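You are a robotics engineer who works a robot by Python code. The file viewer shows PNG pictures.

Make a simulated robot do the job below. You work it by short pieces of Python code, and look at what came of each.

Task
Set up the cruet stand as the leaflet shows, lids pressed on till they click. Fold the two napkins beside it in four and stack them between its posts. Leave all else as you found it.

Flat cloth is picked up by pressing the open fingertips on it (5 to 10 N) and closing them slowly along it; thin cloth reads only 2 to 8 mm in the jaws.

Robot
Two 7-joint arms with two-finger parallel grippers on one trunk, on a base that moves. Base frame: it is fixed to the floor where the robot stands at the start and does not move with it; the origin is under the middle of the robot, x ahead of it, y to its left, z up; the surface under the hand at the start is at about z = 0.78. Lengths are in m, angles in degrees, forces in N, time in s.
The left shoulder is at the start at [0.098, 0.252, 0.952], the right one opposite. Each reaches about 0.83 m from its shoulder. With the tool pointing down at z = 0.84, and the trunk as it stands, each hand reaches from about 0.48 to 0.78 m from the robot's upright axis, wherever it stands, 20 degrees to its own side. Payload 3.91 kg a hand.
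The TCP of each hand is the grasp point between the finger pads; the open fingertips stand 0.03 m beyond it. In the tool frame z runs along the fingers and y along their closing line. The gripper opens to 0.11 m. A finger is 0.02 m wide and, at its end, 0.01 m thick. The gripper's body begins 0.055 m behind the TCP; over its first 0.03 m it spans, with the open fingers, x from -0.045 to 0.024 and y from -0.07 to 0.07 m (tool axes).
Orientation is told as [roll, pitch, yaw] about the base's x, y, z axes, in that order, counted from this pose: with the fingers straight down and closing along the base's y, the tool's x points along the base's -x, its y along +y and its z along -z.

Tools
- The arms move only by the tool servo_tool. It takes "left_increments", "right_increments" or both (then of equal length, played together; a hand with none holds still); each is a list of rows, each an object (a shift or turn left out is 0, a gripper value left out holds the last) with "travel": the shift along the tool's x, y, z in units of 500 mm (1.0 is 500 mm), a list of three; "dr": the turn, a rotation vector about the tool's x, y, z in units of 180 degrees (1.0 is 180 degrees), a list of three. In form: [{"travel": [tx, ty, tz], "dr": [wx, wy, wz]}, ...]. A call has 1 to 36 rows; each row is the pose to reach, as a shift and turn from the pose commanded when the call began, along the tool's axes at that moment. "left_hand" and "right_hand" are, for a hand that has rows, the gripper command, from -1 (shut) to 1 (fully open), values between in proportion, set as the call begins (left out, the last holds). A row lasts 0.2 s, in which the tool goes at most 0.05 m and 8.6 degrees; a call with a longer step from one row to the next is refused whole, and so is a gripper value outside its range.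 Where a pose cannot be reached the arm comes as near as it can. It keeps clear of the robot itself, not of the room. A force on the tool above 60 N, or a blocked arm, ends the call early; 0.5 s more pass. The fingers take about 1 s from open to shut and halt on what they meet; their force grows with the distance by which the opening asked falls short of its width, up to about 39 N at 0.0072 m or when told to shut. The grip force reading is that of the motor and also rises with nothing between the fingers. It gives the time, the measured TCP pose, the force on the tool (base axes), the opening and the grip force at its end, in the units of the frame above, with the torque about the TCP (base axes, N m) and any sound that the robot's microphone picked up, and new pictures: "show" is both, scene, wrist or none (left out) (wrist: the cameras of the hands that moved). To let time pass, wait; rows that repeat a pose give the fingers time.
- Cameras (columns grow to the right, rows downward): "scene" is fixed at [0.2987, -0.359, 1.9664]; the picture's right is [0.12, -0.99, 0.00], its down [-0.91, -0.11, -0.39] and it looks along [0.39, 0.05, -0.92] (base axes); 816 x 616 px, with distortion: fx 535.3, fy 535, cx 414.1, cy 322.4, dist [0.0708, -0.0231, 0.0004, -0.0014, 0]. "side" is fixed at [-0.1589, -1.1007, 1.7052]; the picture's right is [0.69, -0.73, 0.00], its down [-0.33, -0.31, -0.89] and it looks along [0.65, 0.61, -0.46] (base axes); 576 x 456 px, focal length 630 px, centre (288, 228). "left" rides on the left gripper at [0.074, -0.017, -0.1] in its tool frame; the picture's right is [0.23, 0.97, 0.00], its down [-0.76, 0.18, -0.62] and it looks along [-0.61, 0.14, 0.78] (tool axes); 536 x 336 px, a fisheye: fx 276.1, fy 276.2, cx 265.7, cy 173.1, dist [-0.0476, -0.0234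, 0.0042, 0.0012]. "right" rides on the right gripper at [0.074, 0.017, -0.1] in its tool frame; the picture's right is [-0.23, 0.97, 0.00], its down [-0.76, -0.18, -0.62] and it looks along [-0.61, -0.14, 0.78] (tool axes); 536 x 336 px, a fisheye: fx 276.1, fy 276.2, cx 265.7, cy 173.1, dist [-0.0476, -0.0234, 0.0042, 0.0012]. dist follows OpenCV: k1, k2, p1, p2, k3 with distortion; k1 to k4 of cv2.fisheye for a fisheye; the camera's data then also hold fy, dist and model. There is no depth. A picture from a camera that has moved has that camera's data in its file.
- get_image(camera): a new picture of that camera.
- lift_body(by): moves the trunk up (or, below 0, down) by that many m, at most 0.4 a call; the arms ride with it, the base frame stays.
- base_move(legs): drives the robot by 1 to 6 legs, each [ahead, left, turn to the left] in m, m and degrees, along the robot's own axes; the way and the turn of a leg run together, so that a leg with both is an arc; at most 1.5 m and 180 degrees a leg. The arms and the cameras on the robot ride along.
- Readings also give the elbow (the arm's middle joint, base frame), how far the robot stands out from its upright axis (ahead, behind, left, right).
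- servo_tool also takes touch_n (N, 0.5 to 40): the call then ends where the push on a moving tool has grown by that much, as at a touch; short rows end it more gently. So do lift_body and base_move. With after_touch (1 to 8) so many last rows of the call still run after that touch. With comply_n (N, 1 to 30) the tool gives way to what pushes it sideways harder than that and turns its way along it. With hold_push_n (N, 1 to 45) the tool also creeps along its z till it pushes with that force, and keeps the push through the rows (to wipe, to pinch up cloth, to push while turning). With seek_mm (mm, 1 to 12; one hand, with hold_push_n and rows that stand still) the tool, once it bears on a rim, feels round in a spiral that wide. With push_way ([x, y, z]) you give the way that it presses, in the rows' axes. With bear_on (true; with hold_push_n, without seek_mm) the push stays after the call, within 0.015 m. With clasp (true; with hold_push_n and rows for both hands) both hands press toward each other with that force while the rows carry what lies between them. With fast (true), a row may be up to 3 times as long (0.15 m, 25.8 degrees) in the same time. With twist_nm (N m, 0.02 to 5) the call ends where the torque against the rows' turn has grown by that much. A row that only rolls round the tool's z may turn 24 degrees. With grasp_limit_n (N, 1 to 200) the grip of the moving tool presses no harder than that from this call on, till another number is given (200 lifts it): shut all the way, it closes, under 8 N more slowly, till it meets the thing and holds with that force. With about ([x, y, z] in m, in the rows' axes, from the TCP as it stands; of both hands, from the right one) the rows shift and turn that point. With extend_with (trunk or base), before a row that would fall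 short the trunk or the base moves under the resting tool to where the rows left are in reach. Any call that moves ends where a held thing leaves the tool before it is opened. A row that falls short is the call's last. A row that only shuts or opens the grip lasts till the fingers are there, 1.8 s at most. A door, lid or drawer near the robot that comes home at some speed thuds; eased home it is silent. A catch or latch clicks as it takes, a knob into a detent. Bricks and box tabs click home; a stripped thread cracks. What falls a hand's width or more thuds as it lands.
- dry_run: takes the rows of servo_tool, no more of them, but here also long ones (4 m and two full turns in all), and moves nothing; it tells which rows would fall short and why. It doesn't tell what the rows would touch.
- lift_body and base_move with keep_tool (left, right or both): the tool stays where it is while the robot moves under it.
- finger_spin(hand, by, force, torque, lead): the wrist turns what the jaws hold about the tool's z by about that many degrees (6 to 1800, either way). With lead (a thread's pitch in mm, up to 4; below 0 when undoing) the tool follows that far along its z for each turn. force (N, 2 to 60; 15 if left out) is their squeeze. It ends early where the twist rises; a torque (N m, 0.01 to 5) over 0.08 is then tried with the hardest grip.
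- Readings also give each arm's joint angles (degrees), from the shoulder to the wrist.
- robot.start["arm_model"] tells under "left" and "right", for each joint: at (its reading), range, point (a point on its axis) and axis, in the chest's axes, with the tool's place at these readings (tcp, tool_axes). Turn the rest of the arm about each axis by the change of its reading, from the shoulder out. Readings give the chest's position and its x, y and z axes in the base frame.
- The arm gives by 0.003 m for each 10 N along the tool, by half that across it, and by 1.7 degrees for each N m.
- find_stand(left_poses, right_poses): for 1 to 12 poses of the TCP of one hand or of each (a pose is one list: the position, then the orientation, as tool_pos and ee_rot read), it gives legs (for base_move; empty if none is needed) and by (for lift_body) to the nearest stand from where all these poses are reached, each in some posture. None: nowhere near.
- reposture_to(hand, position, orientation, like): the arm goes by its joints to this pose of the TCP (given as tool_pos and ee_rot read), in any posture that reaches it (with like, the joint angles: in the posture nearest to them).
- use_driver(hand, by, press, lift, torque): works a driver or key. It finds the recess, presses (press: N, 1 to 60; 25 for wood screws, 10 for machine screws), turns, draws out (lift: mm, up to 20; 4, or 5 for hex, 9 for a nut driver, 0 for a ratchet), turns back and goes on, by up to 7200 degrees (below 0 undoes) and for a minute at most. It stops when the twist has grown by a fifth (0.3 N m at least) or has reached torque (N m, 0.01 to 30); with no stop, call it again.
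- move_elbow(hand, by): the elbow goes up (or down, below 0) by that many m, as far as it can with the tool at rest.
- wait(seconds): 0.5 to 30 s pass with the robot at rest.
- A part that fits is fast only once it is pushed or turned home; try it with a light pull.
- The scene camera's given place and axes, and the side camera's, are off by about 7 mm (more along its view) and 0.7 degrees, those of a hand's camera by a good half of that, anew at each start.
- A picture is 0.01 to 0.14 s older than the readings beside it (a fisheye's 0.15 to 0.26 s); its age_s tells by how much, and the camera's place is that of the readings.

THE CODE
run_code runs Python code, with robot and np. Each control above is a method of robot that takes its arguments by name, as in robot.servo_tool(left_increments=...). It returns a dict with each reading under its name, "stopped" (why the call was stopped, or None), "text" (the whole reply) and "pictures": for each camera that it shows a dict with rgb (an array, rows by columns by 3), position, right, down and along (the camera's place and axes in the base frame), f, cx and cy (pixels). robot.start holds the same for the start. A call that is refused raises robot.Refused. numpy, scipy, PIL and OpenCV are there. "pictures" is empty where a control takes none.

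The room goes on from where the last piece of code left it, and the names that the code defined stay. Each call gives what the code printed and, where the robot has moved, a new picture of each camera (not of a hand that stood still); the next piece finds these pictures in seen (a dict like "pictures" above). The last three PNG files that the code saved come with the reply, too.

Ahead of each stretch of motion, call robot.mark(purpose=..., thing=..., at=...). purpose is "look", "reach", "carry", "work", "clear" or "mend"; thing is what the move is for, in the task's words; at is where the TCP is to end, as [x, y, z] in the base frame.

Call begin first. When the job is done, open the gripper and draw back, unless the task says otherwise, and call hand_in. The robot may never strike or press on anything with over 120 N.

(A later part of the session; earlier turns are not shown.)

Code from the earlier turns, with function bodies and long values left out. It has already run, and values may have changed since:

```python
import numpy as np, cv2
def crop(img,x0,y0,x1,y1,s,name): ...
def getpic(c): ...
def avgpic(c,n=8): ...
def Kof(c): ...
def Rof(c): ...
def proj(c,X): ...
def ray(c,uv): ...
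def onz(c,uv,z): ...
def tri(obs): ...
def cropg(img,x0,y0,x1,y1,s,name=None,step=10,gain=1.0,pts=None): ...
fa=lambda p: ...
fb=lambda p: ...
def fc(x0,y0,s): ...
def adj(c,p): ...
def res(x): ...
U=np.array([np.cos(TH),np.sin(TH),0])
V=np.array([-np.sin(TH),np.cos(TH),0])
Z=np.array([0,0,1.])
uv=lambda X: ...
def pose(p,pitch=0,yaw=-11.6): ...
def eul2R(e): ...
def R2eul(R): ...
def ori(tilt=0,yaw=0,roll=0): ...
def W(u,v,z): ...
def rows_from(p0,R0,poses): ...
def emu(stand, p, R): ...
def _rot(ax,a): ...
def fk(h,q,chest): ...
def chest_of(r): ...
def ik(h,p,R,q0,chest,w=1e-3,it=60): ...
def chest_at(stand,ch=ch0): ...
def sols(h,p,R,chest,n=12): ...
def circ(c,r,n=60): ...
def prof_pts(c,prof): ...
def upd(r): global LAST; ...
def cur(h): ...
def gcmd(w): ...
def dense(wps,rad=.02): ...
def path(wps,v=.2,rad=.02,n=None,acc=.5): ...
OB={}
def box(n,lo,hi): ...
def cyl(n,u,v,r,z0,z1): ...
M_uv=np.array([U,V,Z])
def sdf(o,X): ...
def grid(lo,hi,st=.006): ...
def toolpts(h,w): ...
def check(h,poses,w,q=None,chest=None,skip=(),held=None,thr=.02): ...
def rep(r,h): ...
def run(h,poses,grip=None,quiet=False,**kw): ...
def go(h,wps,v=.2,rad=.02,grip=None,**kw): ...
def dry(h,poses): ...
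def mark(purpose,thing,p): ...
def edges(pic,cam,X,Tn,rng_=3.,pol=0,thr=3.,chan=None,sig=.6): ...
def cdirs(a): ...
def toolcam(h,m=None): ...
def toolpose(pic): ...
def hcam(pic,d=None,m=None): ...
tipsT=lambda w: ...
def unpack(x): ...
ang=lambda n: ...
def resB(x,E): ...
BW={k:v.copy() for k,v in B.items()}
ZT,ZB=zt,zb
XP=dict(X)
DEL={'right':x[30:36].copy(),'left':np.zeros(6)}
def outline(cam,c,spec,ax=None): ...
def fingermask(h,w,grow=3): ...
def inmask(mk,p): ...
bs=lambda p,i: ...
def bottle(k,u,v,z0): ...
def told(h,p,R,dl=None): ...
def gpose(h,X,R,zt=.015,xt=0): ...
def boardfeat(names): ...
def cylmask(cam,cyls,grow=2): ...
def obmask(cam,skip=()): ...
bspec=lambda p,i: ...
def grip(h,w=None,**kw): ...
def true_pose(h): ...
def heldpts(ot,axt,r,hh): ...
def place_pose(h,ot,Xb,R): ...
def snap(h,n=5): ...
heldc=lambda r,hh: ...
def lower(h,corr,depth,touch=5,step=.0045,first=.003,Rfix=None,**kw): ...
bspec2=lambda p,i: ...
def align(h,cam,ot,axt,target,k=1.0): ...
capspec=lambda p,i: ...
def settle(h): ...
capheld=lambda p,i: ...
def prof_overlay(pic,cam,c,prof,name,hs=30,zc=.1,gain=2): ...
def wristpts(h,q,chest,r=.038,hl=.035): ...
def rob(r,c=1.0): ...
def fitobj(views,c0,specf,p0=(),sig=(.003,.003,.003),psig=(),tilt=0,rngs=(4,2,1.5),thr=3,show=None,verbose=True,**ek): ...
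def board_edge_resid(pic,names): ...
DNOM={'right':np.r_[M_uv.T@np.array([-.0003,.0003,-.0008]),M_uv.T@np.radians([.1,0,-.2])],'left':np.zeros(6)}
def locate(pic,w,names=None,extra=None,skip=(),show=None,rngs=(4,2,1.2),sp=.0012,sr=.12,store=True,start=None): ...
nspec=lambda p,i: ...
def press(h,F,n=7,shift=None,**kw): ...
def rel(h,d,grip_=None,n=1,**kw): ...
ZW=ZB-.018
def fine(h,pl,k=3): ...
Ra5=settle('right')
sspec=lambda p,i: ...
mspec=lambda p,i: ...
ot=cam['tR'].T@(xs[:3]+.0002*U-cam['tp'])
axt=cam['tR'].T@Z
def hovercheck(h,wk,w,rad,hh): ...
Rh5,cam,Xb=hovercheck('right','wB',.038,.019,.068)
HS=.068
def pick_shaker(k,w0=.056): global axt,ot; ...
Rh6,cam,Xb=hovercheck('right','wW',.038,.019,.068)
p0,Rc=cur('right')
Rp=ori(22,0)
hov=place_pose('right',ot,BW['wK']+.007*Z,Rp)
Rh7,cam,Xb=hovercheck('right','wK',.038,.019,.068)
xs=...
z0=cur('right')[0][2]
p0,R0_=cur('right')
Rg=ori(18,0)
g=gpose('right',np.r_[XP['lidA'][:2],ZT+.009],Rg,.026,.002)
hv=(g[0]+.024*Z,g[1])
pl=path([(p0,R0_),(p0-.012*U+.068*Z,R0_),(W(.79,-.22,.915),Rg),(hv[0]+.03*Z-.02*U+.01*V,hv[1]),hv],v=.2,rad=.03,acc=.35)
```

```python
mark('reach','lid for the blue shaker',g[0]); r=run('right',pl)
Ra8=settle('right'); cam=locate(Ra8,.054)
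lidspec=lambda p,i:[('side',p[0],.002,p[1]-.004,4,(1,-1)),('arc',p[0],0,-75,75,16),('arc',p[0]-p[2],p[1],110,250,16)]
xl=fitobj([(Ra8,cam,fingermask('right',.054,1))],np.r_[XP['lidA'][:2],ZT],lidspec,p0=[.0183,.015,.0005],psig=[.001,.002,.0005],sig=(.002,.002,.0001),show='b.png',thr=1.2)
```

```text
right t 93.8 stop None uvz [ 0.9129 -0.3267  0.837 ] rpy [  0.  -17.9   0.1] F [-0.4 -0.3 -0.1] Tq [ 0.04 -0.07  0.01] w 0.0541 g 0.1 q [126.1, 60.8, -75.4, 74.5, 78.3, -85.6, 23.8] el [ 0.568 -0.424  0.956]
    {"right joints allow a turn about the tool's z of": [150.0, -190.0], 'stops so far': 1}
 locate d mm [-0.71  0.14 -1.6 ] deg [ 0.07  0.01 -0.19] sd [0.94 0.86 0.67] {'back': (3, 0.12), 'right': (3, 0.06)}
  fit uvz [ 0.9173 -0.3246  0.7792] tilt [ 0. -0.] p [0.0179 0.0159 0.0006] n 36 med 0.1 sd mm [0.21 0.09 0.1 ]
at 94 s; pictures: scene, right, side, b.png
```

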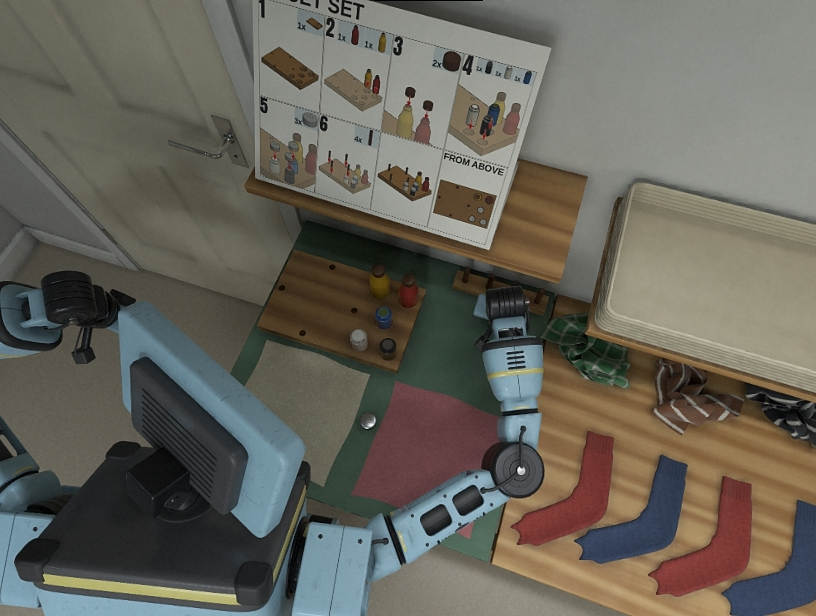

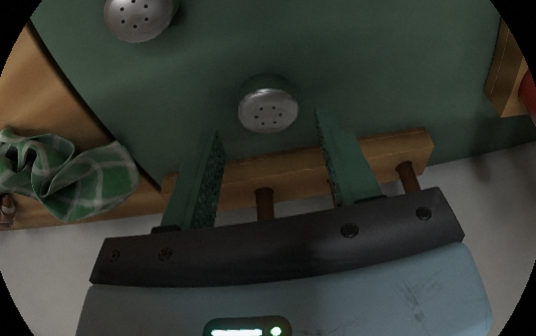

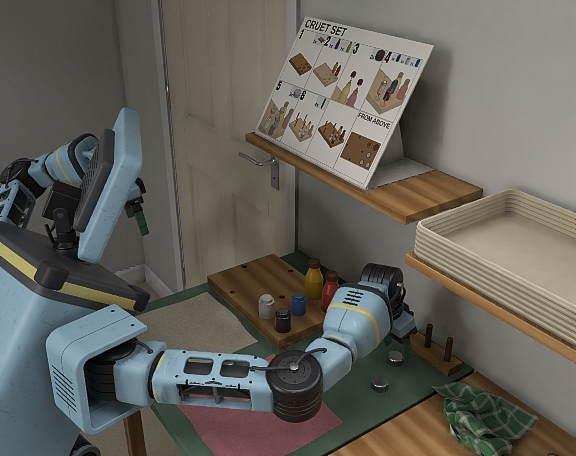

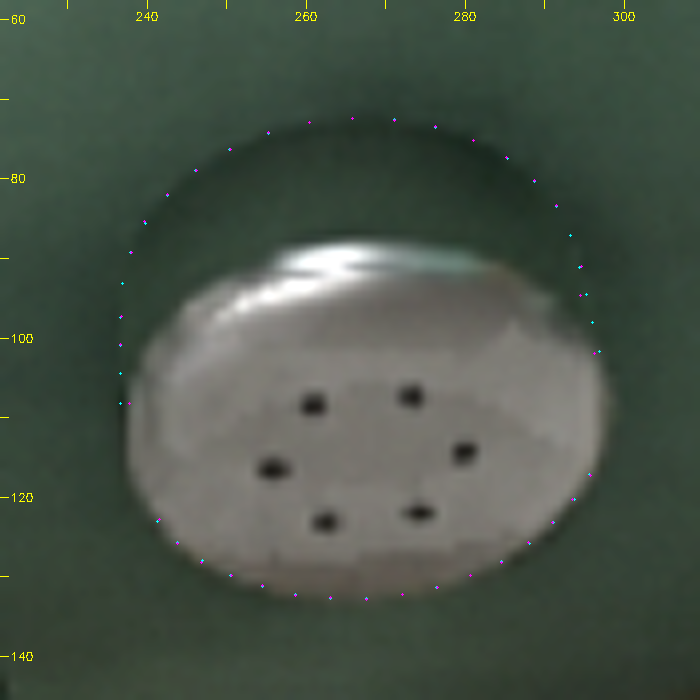

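```python
lidheld=lambda p,i:[('arc',.0179,0,-55,55,16),('arc',.0173,.0159,122,238,16)]
def pick_lid(h,xl,Rg):
    global ot,axt
    g=gpose(h,xl[:3]+.009*Z,Rg,.026,.002)
    r=run(h,path([cur(h),g],v=.08,acc=.3)); r=grip(h,grasp_limit_n=200); assert .033<r[h+'_width']<.038
    pic=snap(h); cam=hcam(pic,DEL[h]); pic['cam']=cam
    x2=fitobj([(pic,cam,fingermask(h,r[h+'_width'],1))],np.r_[xl[:2],ZT],lidheld,sig=(.001,.001,.00005),thr=1.0,rngs=(2.5,1.5,1),show='b.png')
    ot=cam['tR'].T@(x2[:3]-cam['tp']); axt=cam['tR'].T@Z; print('ot',ot); return pic
Rb8=pick_lid('right',xl,Rg)
topB=np.r_[BW['wB'][:2],ZW+HS]; DEL['right']=Rh5['dl'].copy(); Rp=ori(18,0)
p0,Rc=cur('right'); hov=place_pose('right',ot,topB+.007*Z,Rp)
pl=path([(p0,Rc),(p0+.05*Z-.01*U,Rc),place_pose('right',ot,W(.83,-.2,topB[2]+.016),Rp),place_pose('right',ot,W(.826,-.1,topB[2]+.014),Rp),hov],v=.18,rad=.035,acc=.35)
check('right',fine('right',pl),.036,skip=('lidA',),held=heldpts(ot,axt,.018,.016))
mark('carry','lid for the blue shaker',hov[0]-.007*Z); r=run('right',pl); del OB['lidA']
Rh8=settle('right'); cam=locate(Rh8,.036,extra=heldc(.018,.016),show='a.png')
Xb=cam['tp']+cam['tR']@ot; print('lid off',(uv(Xb)-uv(topB))*1e3,M_uv@cam['tR']@axt)
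sneck=[(.019,-.0115),(.0145,-.0105),(.0145,-.002),(.0115,0)]
prof_overlay(Rh8,cam,topB,sneck,'c.png',hs=50,zc=0,gain=2.2)
```

```text
right t 95.4 stop None uvz [ 0.9119 -0.3246  0.8152] rpy [  0.  -17.9   0.2] F [-0.7  0.1  0. ] Tq [-0.01 -0.1   0.  ] w 0.0541 g 0.1 q [123.4, 61.2, -75.5, 75.7, 77.7, -83.2, 24.8] el [ 0.566 -0.426  0.948]
    {"right joints allow a turn about the tool's z of": [150.0, -190.0], 'stops so far': 1}
right t 96.3 stop None uvz [ 0.9119 -0.3247  0.815 ] rpy [  0.  -17.9   0.2] F [-0.6  0.1  0.1] Tq [-0.   -0.09  0.  ] w 0.0356 g 38.9 q [123.4, 61.3, -75.5, 75.7, 77.7, -83.1, 24.8] el [ 0.566 -0.427  0.948]
    {'left_mean force': [-0.11, 0.05, -0.15], 'right_mean force': [-0.59, 0.23, -0.01], "right joints allow a turn about the tool's z of": [150.0, -190.0], 'stops so far': 1}
  fit uvz [ 0.9167 -0.3246  0.7791] tilt [0. 0.] p [] n 28 med 0.1 sd mm [0.08 0.11 0.05]
ot [ 0.0054 -0.      0.0342]
 check n=36 ikerr 0.0000 q [ 133.   42.  -75.   98.   79. -100.   64.] | held-table 0.004@0, fing-table 0.006@0, held-B 0.008@35, fing-B 0.010@35
right t 99.2 stop None uvz [ 0.8231 -0.0769  0.9007] rpy [ -0.2 -18.    0.2] F [-0.6 -0.  -0.2] Tq [ 0.01 -0.08  0.  ] w 0.0356 g 38.4 q [133.5, 42.3, -75.9, 97.7, 79.6, -99.8, 64.1] el [ 0.628 -0.338  0.988]
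    {"right joints allow a turn about the tool's z of": [110.0, -230.0], 'stops so far': 1}
 locate d mm [-0.31  0.4  -0.78] deg [ 0.17 -0.   -0.22] sd [0.29 0.24 0.26] {'hR': (14, 0.27), 'hB': (14, 0.08), 'back': (18, 0.11), 'right': (13, 0.09), 'left': (10, 0.13)}
lid off [0.5514 0.7899 6.6185] [-0.0013  0.0004  1.    ]
at 100 s; pictures: scene, right, side, b.png, a.png, c.png
```

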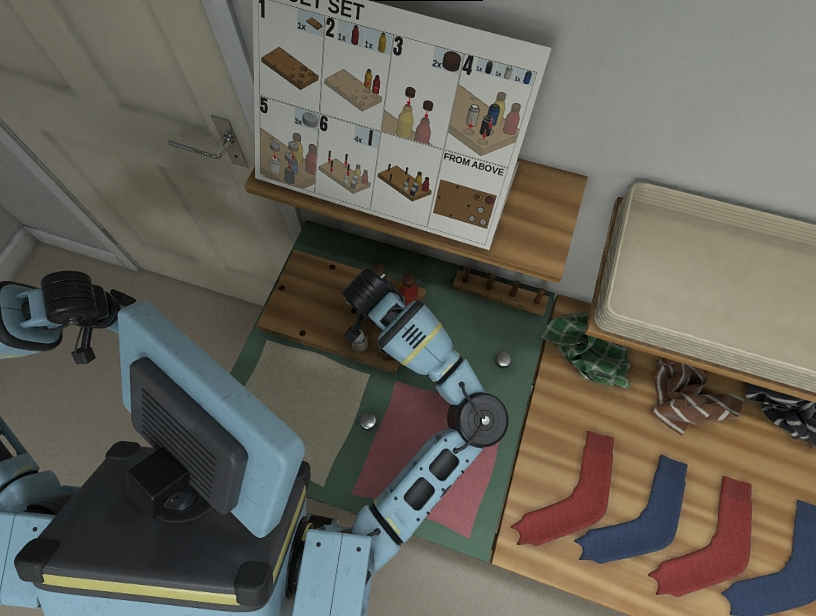

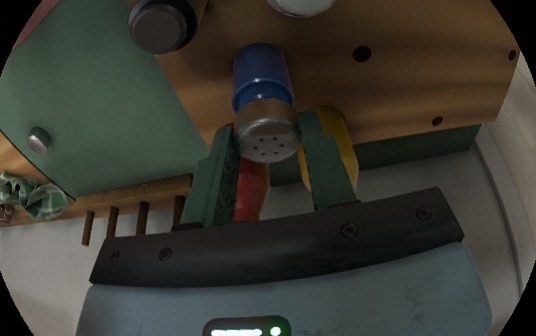

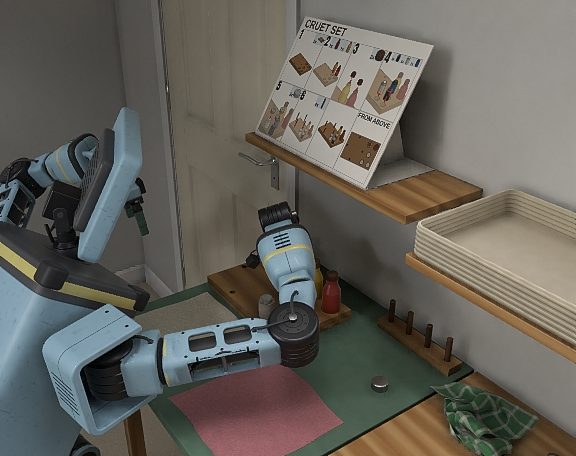

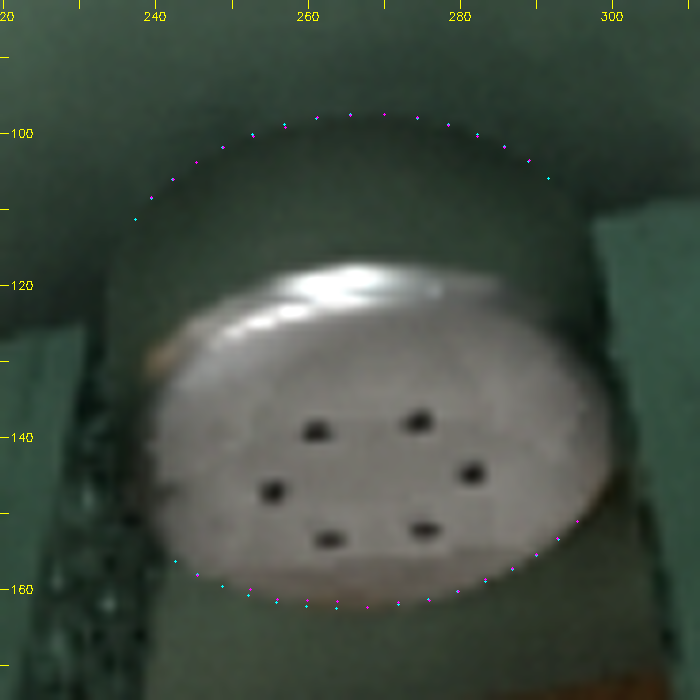

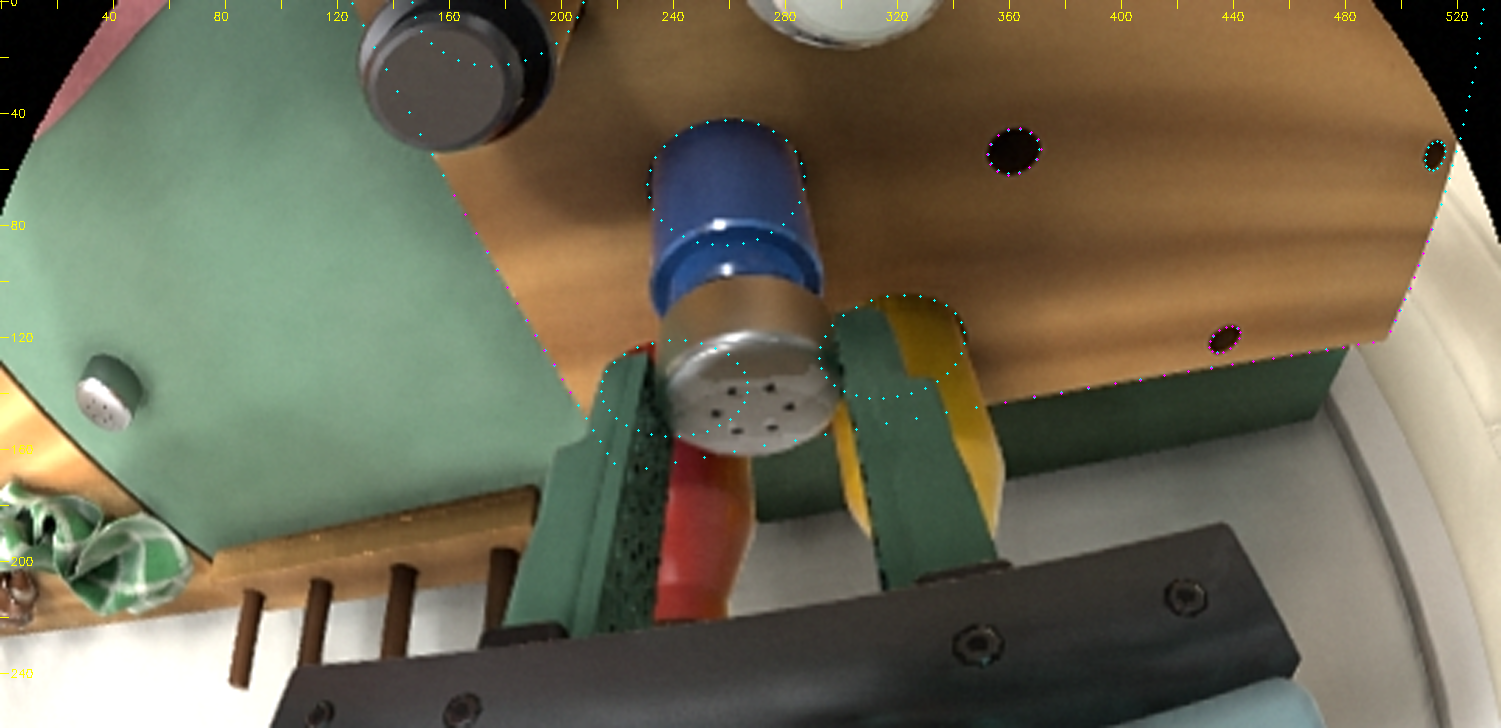

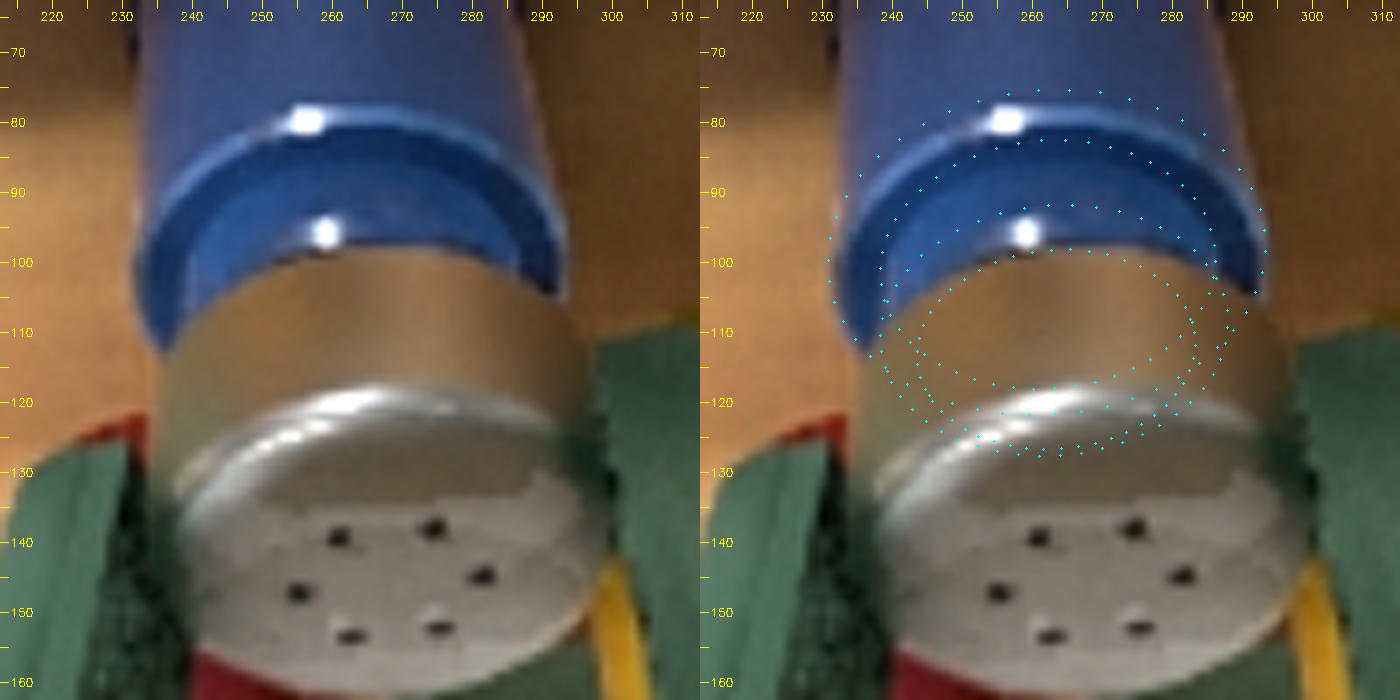

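```python
shspec=lambda p,i:[('arc',p[0],p[1],-80,80,26)]
xsh=fitobj([(Ra5,Ra5['cam'],None)],W(.9939,.0046,ZT),shspec,p0=[.018,.0595],psig=[.001,.002],sig=(.0001,.0002,.0001),chan=[.3,.4,.3],rngs=(3,1.5,1),thr=1.5,show='b.png')
SH=xsh[5:7].copy()
def shoulder(pic,cam,c,h,w,Xb,show='c.png',**k):
    mk2=fingermask(h,w,1)|cylmask(cam,[(Xb,.018,.016)],1)
    x_=fitobj([(pic,cam,mk2)],np.r_[c[:2],ZW],lambda p,i:[('arc',p[0],SH[1],-80,80,26)],p0=[SH[0]],psig=[.0002],sig=(.002,.002,.0001),rngs=(3,1.5,1),thr=1.5,show=show,**k)
    print('   shaker vs well mm',(uv(x_[:3])-uv(c))[:2]*1e3,' lid vs shaker',(uv(Xb)-uv(x_[:3]))[:2]*1e3); return np.r_[x_[:2],ZW+HS]
tgt=shoulder(Rh8,cam,BW['wB'],'right',.036,Xb,chan=[.3,.4,.3])
```

```text
fit uvz [0.9939 0.0044 0.7792] tilt [ 0. -0.] p [0.0181 0.0592] n 17 med 0.09 sd mm [0.1  0.12 0.1 ]
  fit uvz [ 0.8283 -0.0775  0.7911] tilt [-0.  0.] p [0.018] n 24 med 0.09 sd mm [0.18 0.11 0.1 ]
   shaker vs well mm [0.7059 0.0459]  lid vs shaker [-0.1545  0.744 ]
at 100 s; pictures: b.png, c.png
```

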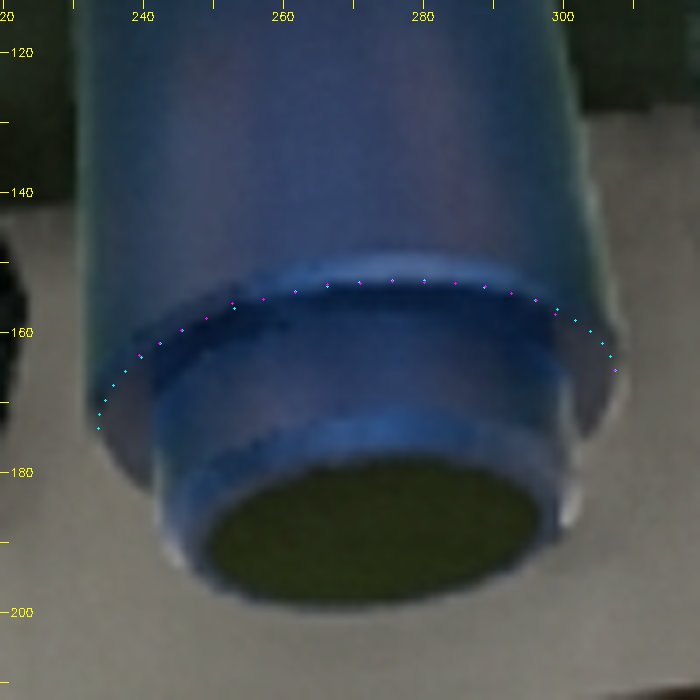

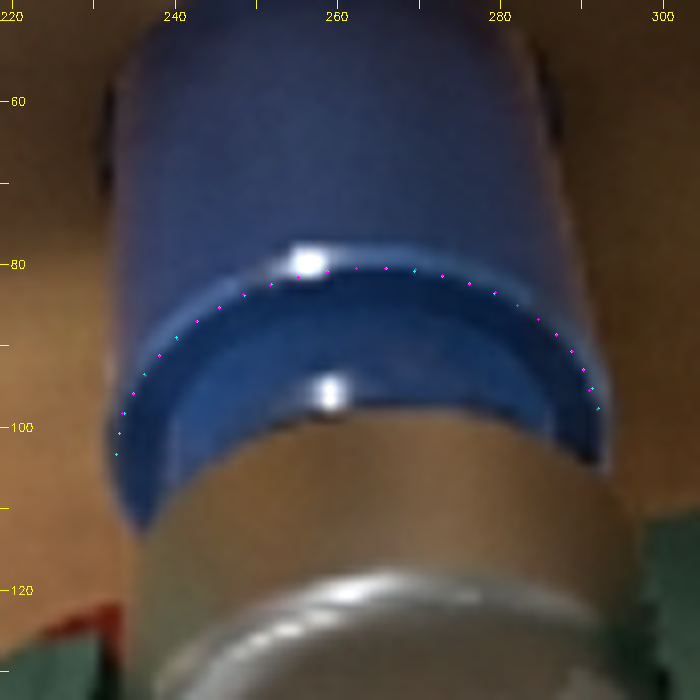

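```python
def press_lid(h,cam,tgt,name,F=22):
    corr,hz,Rf=align(h,cam,ot,axt,tgt,.6); print(M_uv@corr,hz); p0,R0_=cur(h)
    mark('work',name,p0-(hz+.009)*Z)
    r=run(h,[(p0+corr-.0015*Z,Rf),(p0+corr-(hz-.002)*Z,Rf)])
    r=press(h,F,7)
    pic=snap(h); c_=hcam(pic,DEL[h]); Xb=c_['tp']+c_['tR']@ot; print('lid off',(uv(Xb)-uv(tgt))*1e3,M_uv@c_['tR']@axt)
    prof_overlay(pic,c_,tgt,[(SH[0],SH[1]-HS)],'b.png',hs=50,zc=0,gain=2.2); return r
r=press_lid('right',cam,tgt,'press the lid onto the blue shaker')
```

```text
[ 0.0002 -0.0008  0.    ] 0.006614104066511861
right t 100.4 stop None uvz [ 0.823  -0.0774  0.8964] rpy [ -0.2 -18.    0.2] F [-0.5 -0.1  0. ] Tq [ 0.01 -0.07  0.01] w 0.0356 g 38.9 q [133.0, 42.5, -76.0, 98.0, 79.3, -99.4, 64.2] el [ 0.628 -0.339  0.986]
    {"right joints allow a turn about the tool's z of": [110.0, -230.0], 'stops so far': 1}
right t 101.9 stop None uvz [ 0.8211 -0.0775  0.887 ] rpy [  0.1 -18.8   0.2] F [-4.  -0.8 21. ] Tq [-0.1  -0.16  0.  ] w 0.0356 g 38.6 q [131.7, 43.2, -76.0, 99.4, 77.9, -98.2, 64.8] el [ 0.626 -0.342  0.98 ]
    {'left_mean force': [0.11, 0.0, 0.12], 'right_mean force': [-1.88, -0.16, 11.57], "right joints allow a turn about the tool's z of": [110.0, -230.0], 'heard': 'snap', 'stops so far': 1}
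   moved mm [-1.9 -0.1 -9.4]
lid off [-1.5761  0.4932 -6.8306] [-0.0163 -0.0033  0.9999]
at 102 s; pictures: scene, right, side, b.png
```

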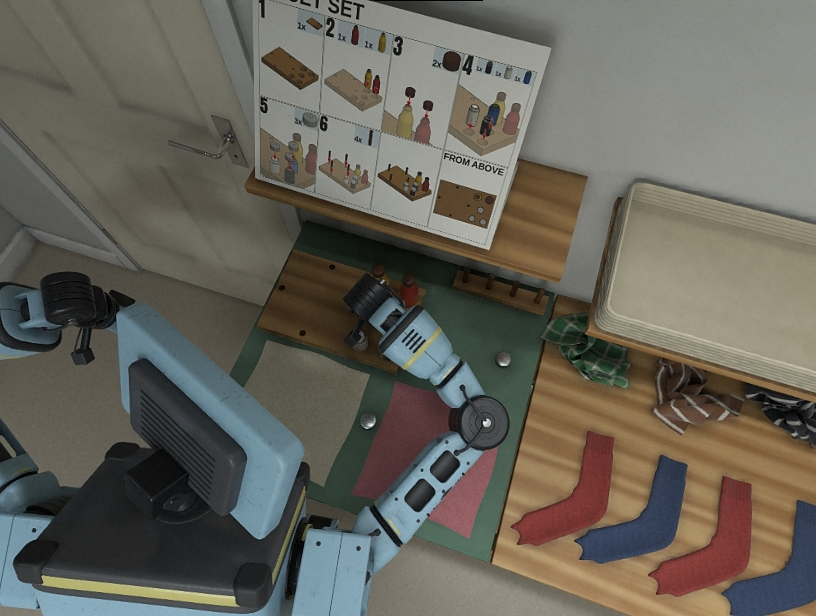

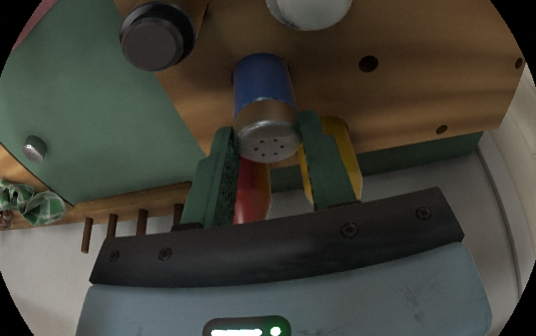

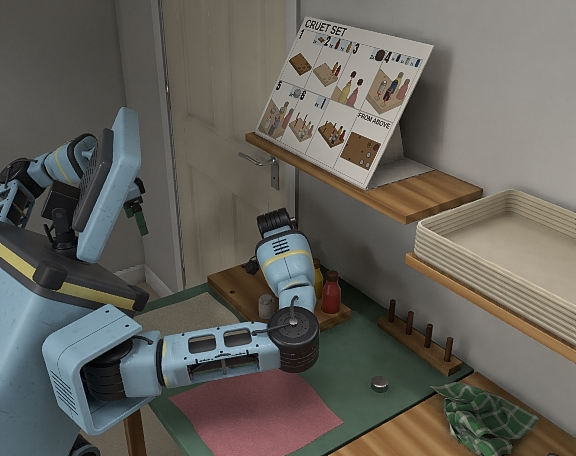

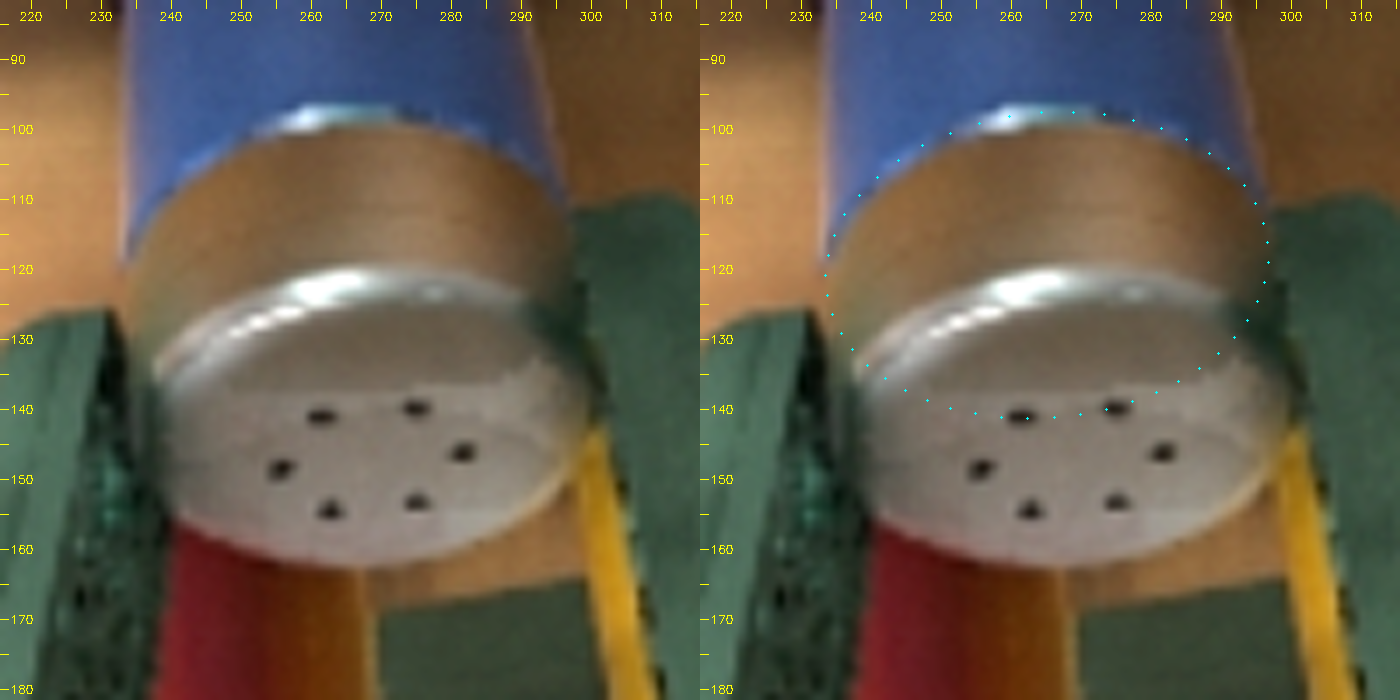

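```python
mark('clear','lid on the blue shaker',cur('right')[0])
r=rel('right',.0105*Z+.0005*U,n=2); r=grip('right',.054)
cyl('B',*uv(BW['wB'])[:2],.019,ZW,ZW+.076)
p0,R0_=cur('right'); DEL['right']=Ra8['dl'].copy()
Rg=ori(16,0); g=gpose('right',np.r_[XP['lidB'][:2],ZT+.009]-.001*U+.001*V,Rg,.026,.002); hv=(g[0]+.024*Z,g[1])
pl=path([(p0,R0_),(p0-.004*U+.04*Z,R0_),(W(.82,-.22,.915),Rg),(hv[0]+.03*Z+.012*V,hv[1]),hv],v=.2,rad=.025,acc=.35); check('right',fine('right',pl),.054,thr=.02); check('right',[g],.054)
mark('reach','lid for the black shaker',g[0]); r=run('right',pl)
Ra9=settle('right'); cam=locate(Ra9,.054)
xl=fitobj([(Ra9,cam,fingermask('right',.054,1))],np.r_[XP['lidB'][:2],ZT],lidspec,p0=[.0179,.0159,.0006],psig=[.0005,.0002,.0002],sig=(.002,.002,.0001),show='b.png',thr=1.2)
```

```text
right t 102.5 stop None uvz [ 0.8224 -0.0774  0.8874] rpy [ -0.1 -18.1   0.2] F [-2.1  0.5  3.7] Tq [ 0.01 -0.13  0.  ] w 0.0356 g 39.2 q [131.8, 42.9, -75.9, 98.8, 78.4, -98.7, 64.4] el [ 0.627 -0.34   0.98 ]
    {"right joints allow a turn about the tool's z of": [110.0, -230.0], 'stops so far': 1}
right t 103.5 stop None uvz [ 0.8222 -0.0776  0.8875] rpy [ -0.1 -18.    0.2] F [-0.9  0.2  0. ] Tq [-0.03 -0.12 -0.01] w 0.0535 g 0.0 q [131.8, 42.9, -75.8, 98.8, 78.5, -98.9, 64.5] el [ 0.627 -0.34   0.98 ]
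    {'left_mean force': [-0.15, -0.15, 0.06], 'right_mean force': [-0.54, 0.44, -0.11], "right joints allow a turn about the tool's z of": [110.0, -230.0], 'stops so far': 1}
 check n=36 ikerr 0.0001 q [125.  77. -75.  93.  83. -88.  27.] | fing-B 0.008@2, fing-lidB 0.015@35
 check n=1 ikerr 0.0000 q [122.  77. -75.  94.  82. -84.  27.] | fing-table 0.004@0, fing-lidB 0.008@0
right t 106.2 stop None uvz [ 0.8282 -0.3678  0.8374] rpy [ -0.1 -16.3   0.3] F [-0.6 -0.   0.2] Tq [-0.   -0.08  0.  ] w 0.0535 g 0.1 q [121.8, 76.5, -71.6, 93.1, 81.7, -87.9, 26.8] el [ 0.496 -0.48   0.954]
    {"right joints allow a turn about the tool's z of": [140.0, -190.0], 'stops so far': 1}
 locate d mm [-0.3   0.11 -1.19] deg [ 0.08  0.01 -0.2 ] sd [1.08 0.94 0.67] {'back': (3, 0.04), 'right': (4, 0.1)}
  fit uvz [ 0.831  -0.3674  0.7792] tilt [0. 0.] p [0.0178 0.0158 0.0006] n 40 med 0.18 sd mm [0.16 0.08 0.1 ]
at 107 s; pictures: scene, right, side, b.png
```

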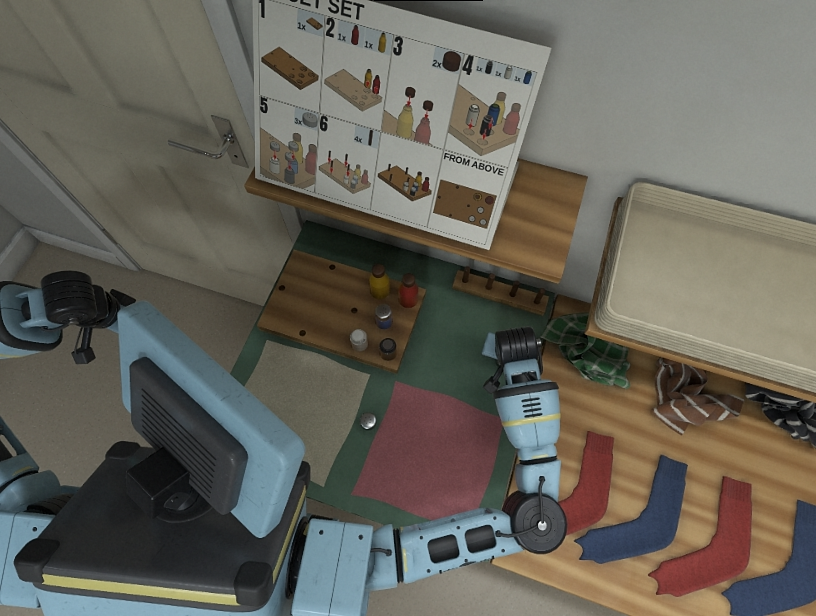

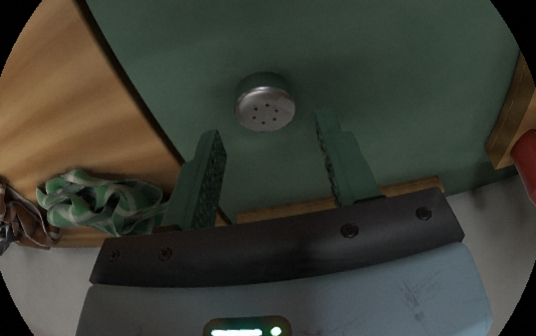

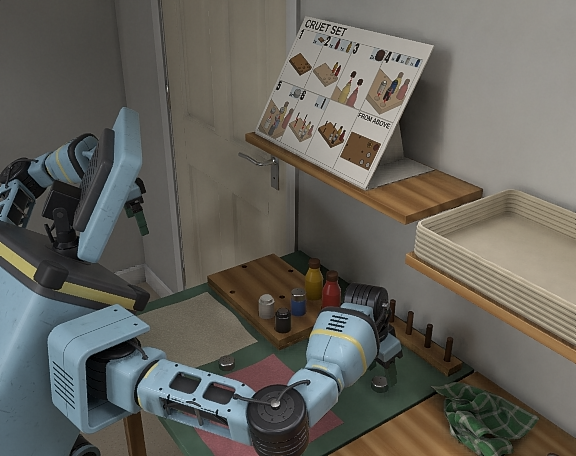

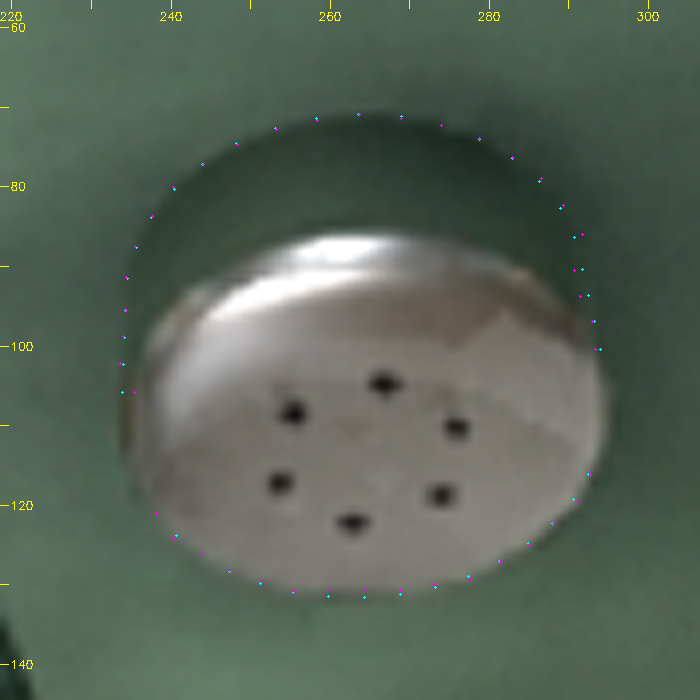

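```python
Rb9=pick_lid('right',xl,Rg)
topK=np.r_[BW['wK'][:2],ZW+HS]; DEL['right']=Rh7['dl'].copy(); Rp=ori(16,0)
p0,Rc=cur('right'); hov=place_pose('right',ot,topK+.007*Z,Rp)
pl=path([(p0,Rc),(p0+.05*Z,Rc),place_pose('right',ot,W(.775,-.22,topK[2]+.016),Rp),place_pose('right',ot,W(.758,-.135,topK[2]+.014),Rp),hov],v=.18,rad=.035,acc=.35)
check('right',fine('right',pl),.036,skip=('lidB',),held=heldpts(ot,axt,.018,.016)); dry('right',pl)
mark('carry','lid for the black shaker',hov[0]-.007*Z); r=run('right',pl); del OB['lidB']
Rh9=settle('right'); cam=locate(Rh9,.036,extra=heldc(.018,.016),show='a.png')
Xb=cam['tp']+cam['tR']@ot; print('lid off',(uv(Xb)-uv(topK))*1e3,M_uv@cam['tR']@axt)
tgt=shoulder(Rh9,cam,BW['wK'],'right',.036,Xb,chan=[.3,.4,.3])
```

```text
right t 107.6 stop None uvz [ 0.8257 -0.3675  0.8152] rpy [ -0.3 -15.9   0.2] F [-0.4 -0.1  0.3] Tq [ 0.01 -0.05  0.01] w 0.0535 g 0.1 q [119.2, 77.1, -72.3, 94.1, 81.1, -85.2, 27.5] el [ 0.492 -0.482  0.95 ]
    {"right joints allow a turn about the tool's z of": [140.0, -200.0], 'stops so far': 1}
right t 108.6 stop None uvz [ 0.8258 -0.3678  0.8146] rpy [ -0.2 -15.9   0.2] F [-0.4 -0.1  0.2] Tq [ 0.01 -0.06  0.  ] w 0.0356 g 39.0 q [119.1, 77.2, -72.3, 94.1, 81.1, -85.1, 27.5] el [ 0.492 -0.482  0.95 ]
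    {'left_mean force': [-0.25, 0.04, -0.14], 'right_mean force': [-0.46, 0.06, 0.11], "right joints allow a turn about the tool's z of": [140.0, -200.0], 'stops so far': 1}
  fit uvz [ 0.8304 -0.3674  0.7791] tilt [0. 0.] p [] n 27 med 0.2 sd mm [0.08 0.13 0.05]
ot [0.0046 0.0003 0.0342]
 check n=36 ikerr 0.0001 q [ 130.   52.  -70.  114.   85. -105.   71.] | held-table 0.003@0, fing-table 0.006@0, held-K 0.008@35, fing-K 0.010@35
every row is in reach
right t 111.4 stop None uvz [ 0.7519 -0.1136  0.902 ] rpy [ -0.1 -15.9   0.5] F [-0.2 -0.4 -0.4] Tq [ 0.05 -0.05  0.01] w 0.0356 g 38.9 q [133.2, 52.3, -72.7, 113.9, 86.1, -103.3, 70.6] el [ 0.598 -0.387  0.984]
    {"right joints allow a turn about the tool's z of": [100.0, -240.0], 'stops so far': 1}
 locate d mm [-0.19  0.76 -0.11] deg [ 0.17  0.07 -0.26] sd [0.35 0.25 0.31] {'hR': (10, 0.2), 'hB': (14, 0.08), 'hL': (14, 0.06), 'hF': (11, 0.16), 'back': (17, 0.18), 'right': (18, 0.14), 'left': (16, 0.04)}
lid off [-0.4384  0.0027  8.8213] [-0.0007 -0.0048  1.    ]
  fit uvz [ 0.7583 -0.1123  0.7911] tilt [-0.  0.] p [0.0181] n 25 med 0.14 sd mm [0.18 0.1  0.1 ]
   shaker vs well mm [1.0518 0.0443]  lid vs shaker [-1.4901 -0.0416]
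at 112 s; pictures: scene, right, side, b.png, a.png, c.png
```

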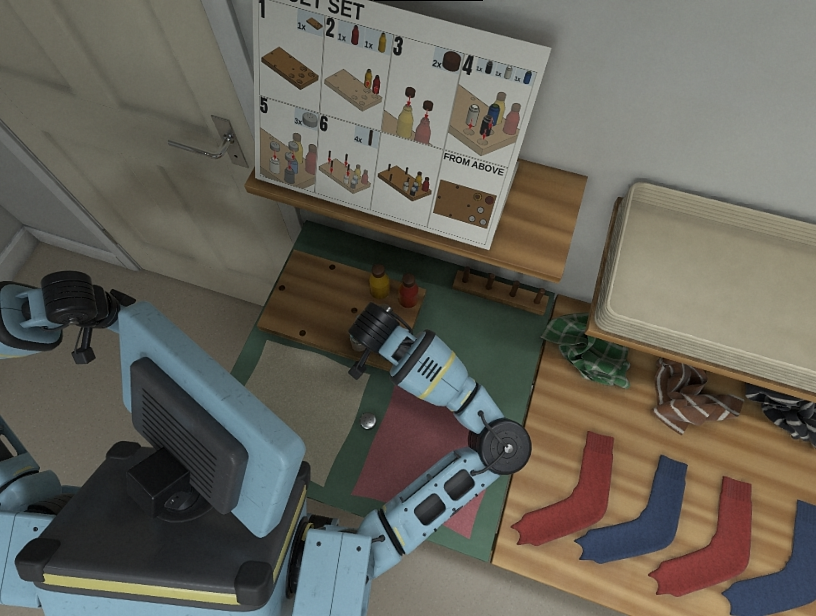

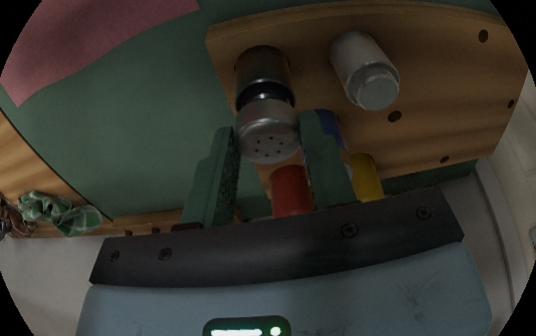

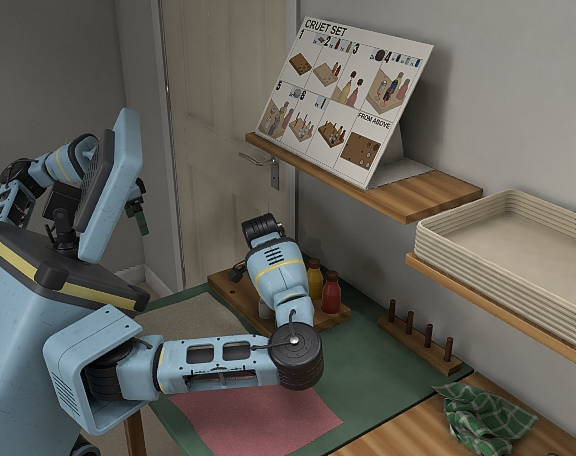

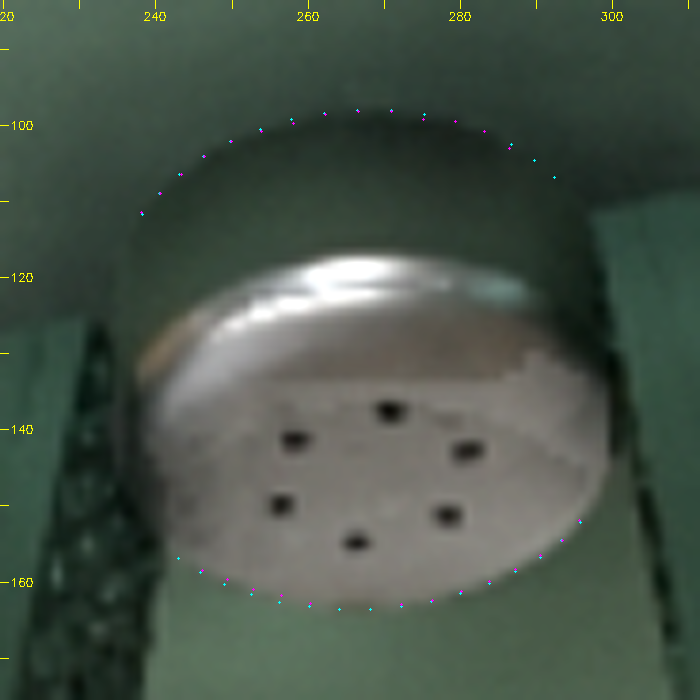

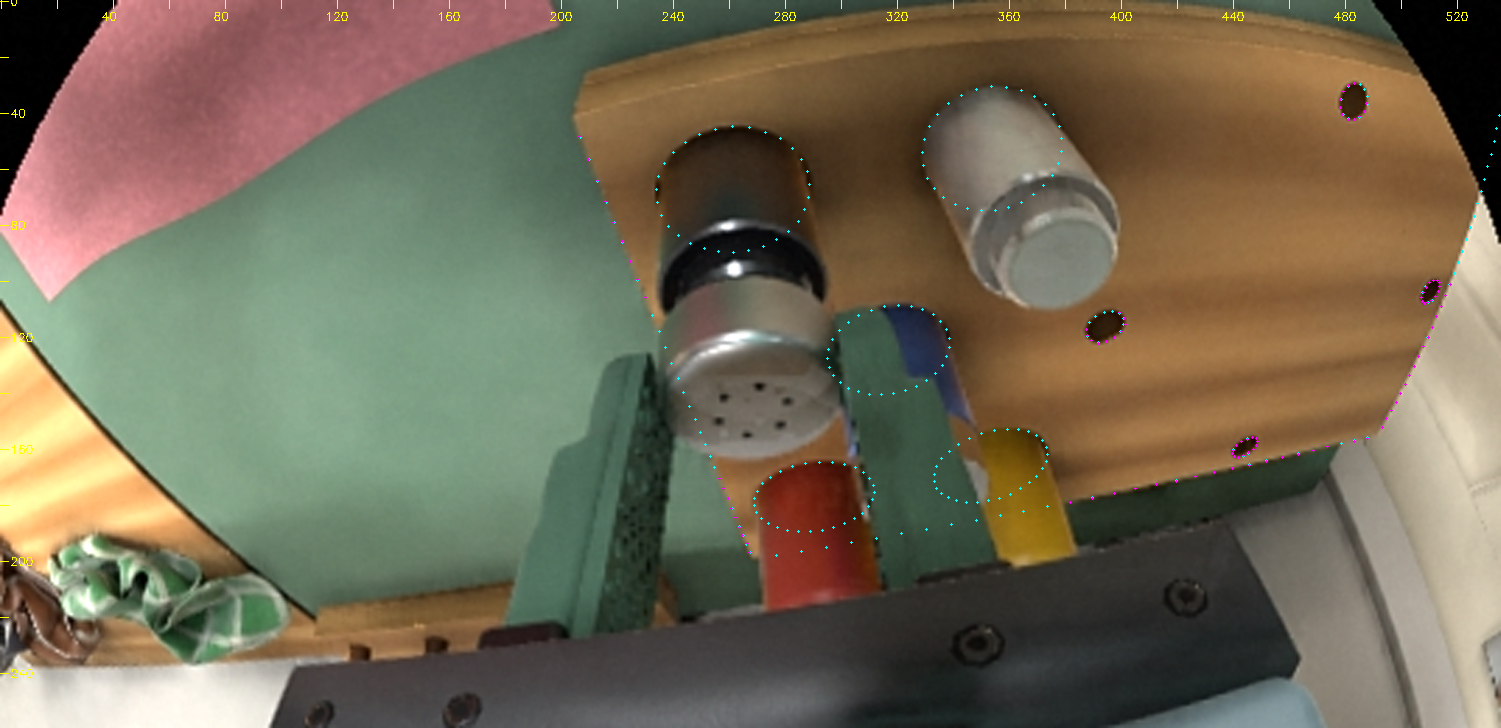

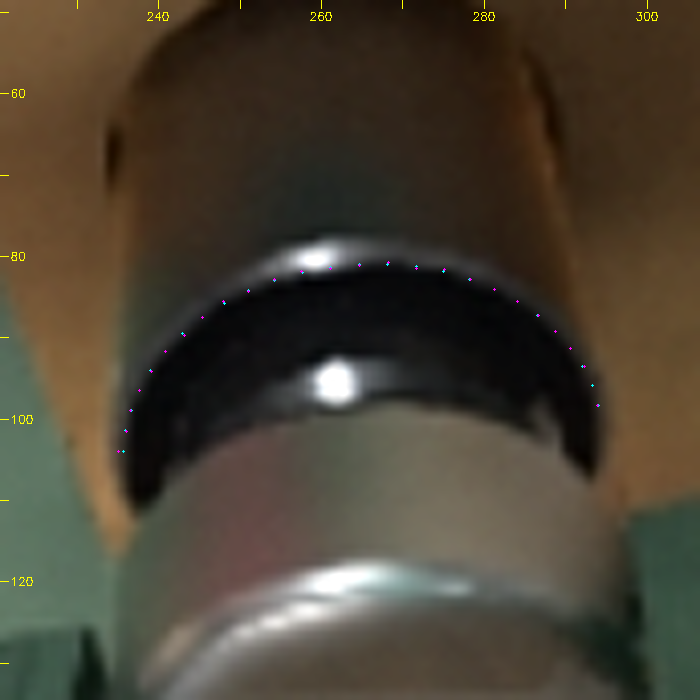

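```python
r=press_lid('right',cam,tgt-.0003*U,'press the lid onto the black shaker')
for t_,y_ in((0,0),(0,20),(5,20),(-5,10),(8,30),(10,0)):
    R_=ori(t_,y_); g=gpose('right',np.r_[XP['lidC'][:2],ZT+.009],R_,.026,.002)
    ps=[(cur('right')[0]+.04*Z,cur('right')[1]),(g[0]+.09*Z+.03*U,R_),(g[0]+.024*Z,R_),g,(g[0]+.09*Z+.02*U,R_),place_pose('right',np.array([0,0,.034]),np.r_[BW['wW'][:2],ZW+HS+.008],R_),place_pose('right',np.array([0,0,.034]),np.r_[BW['wW'][:2],ZW+HS-.02],R_)]
    print(t_,y_,end=' '); dry('right',ps); check('right',ps,.054,thr=0)
```

```text
[0.0012 0.0001 0.    ] 0.008818360221162669
right t 112.7 stop None uvz [ 0.753  -0.1134  0.8962] rpy [ -0.1 -16.    0.6] F [-0.2 -0.2  2.6] Tq [ 0.   -0.07  0.01] w 0.0356 g 39.0 q [132.5, 52.4, -72.9, 114.1, 85.4, -102.7, 70.5] el [ 0.598 -0.388  0.981]
    {"right joints allow a turn about the tool's z of": [100.0, -240.0], 'stops so far': 1}
right t 114.5 stop None uvz [ 0.7508 -0.1128  0.8863] rpy [  0.1 -16.7   0.5] F [-3.6 -1.  21. ] Tq [-0.04 -0.15 -0.02] w 0.0356 g 38.7 q [131.0, 53.0, -73.1, 115.5, 83.8, -101.5, 71.1] el [ 0.597 -0.39   0.975]
    {'left_mean force': [-0.26, -0.22, -0.09], 'right_mean force': [-2.25, -0.1, 13.65], "right joints allow a turn about the tool's z of": [100.0, -240.0], 'heard': 'snap', 'stops so far': 1}
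   moved mm [-2.2  0.6 -9.9]
lid off [-1.9948  0.7094 -6.8499] [-0.0138 -0.0077  0.9999]
0 0 every row is in reach
 check n=7 ikerr 0.0000 q [ 130.   38.  -73.   98.   93. -107.   72.] | 
0 20 every row is in reach
 check n=7 ikerr 0.0000 q [ 130.   38.  -74.   98.   94. -107.   52.] | 
5 20 every row is in reach
 check n=7 ikerr 0.0000 q [ 129.   40.  -73.  102.   91. -104.   53.] | 
-5 10 every row is in reach
 check n=7 ikerr 0.0000 q [ 130.   36.  -74.   93.   97. -110.   60.] | 
8 30 every row is in reach
 check n=7 ikerr 0.0024 q [ 120.   39.  -61.  105.   84. -109.   43.] | 
10 0 right hand would fall short: row 4 (row 4: joint 4 at its end (1 is at the shoulder); short by 0.013 m and 0.0 degrees; another posture of the arm reaches the last pose; with extend_with the robot looks for a place from which the rows are in reach)
 check n=7 ikerr 0.0078 q [ 122.   38.  -64.  107.   82. -110.   75.] |
at 115 s; pictures: scene, right, side, b.png
```

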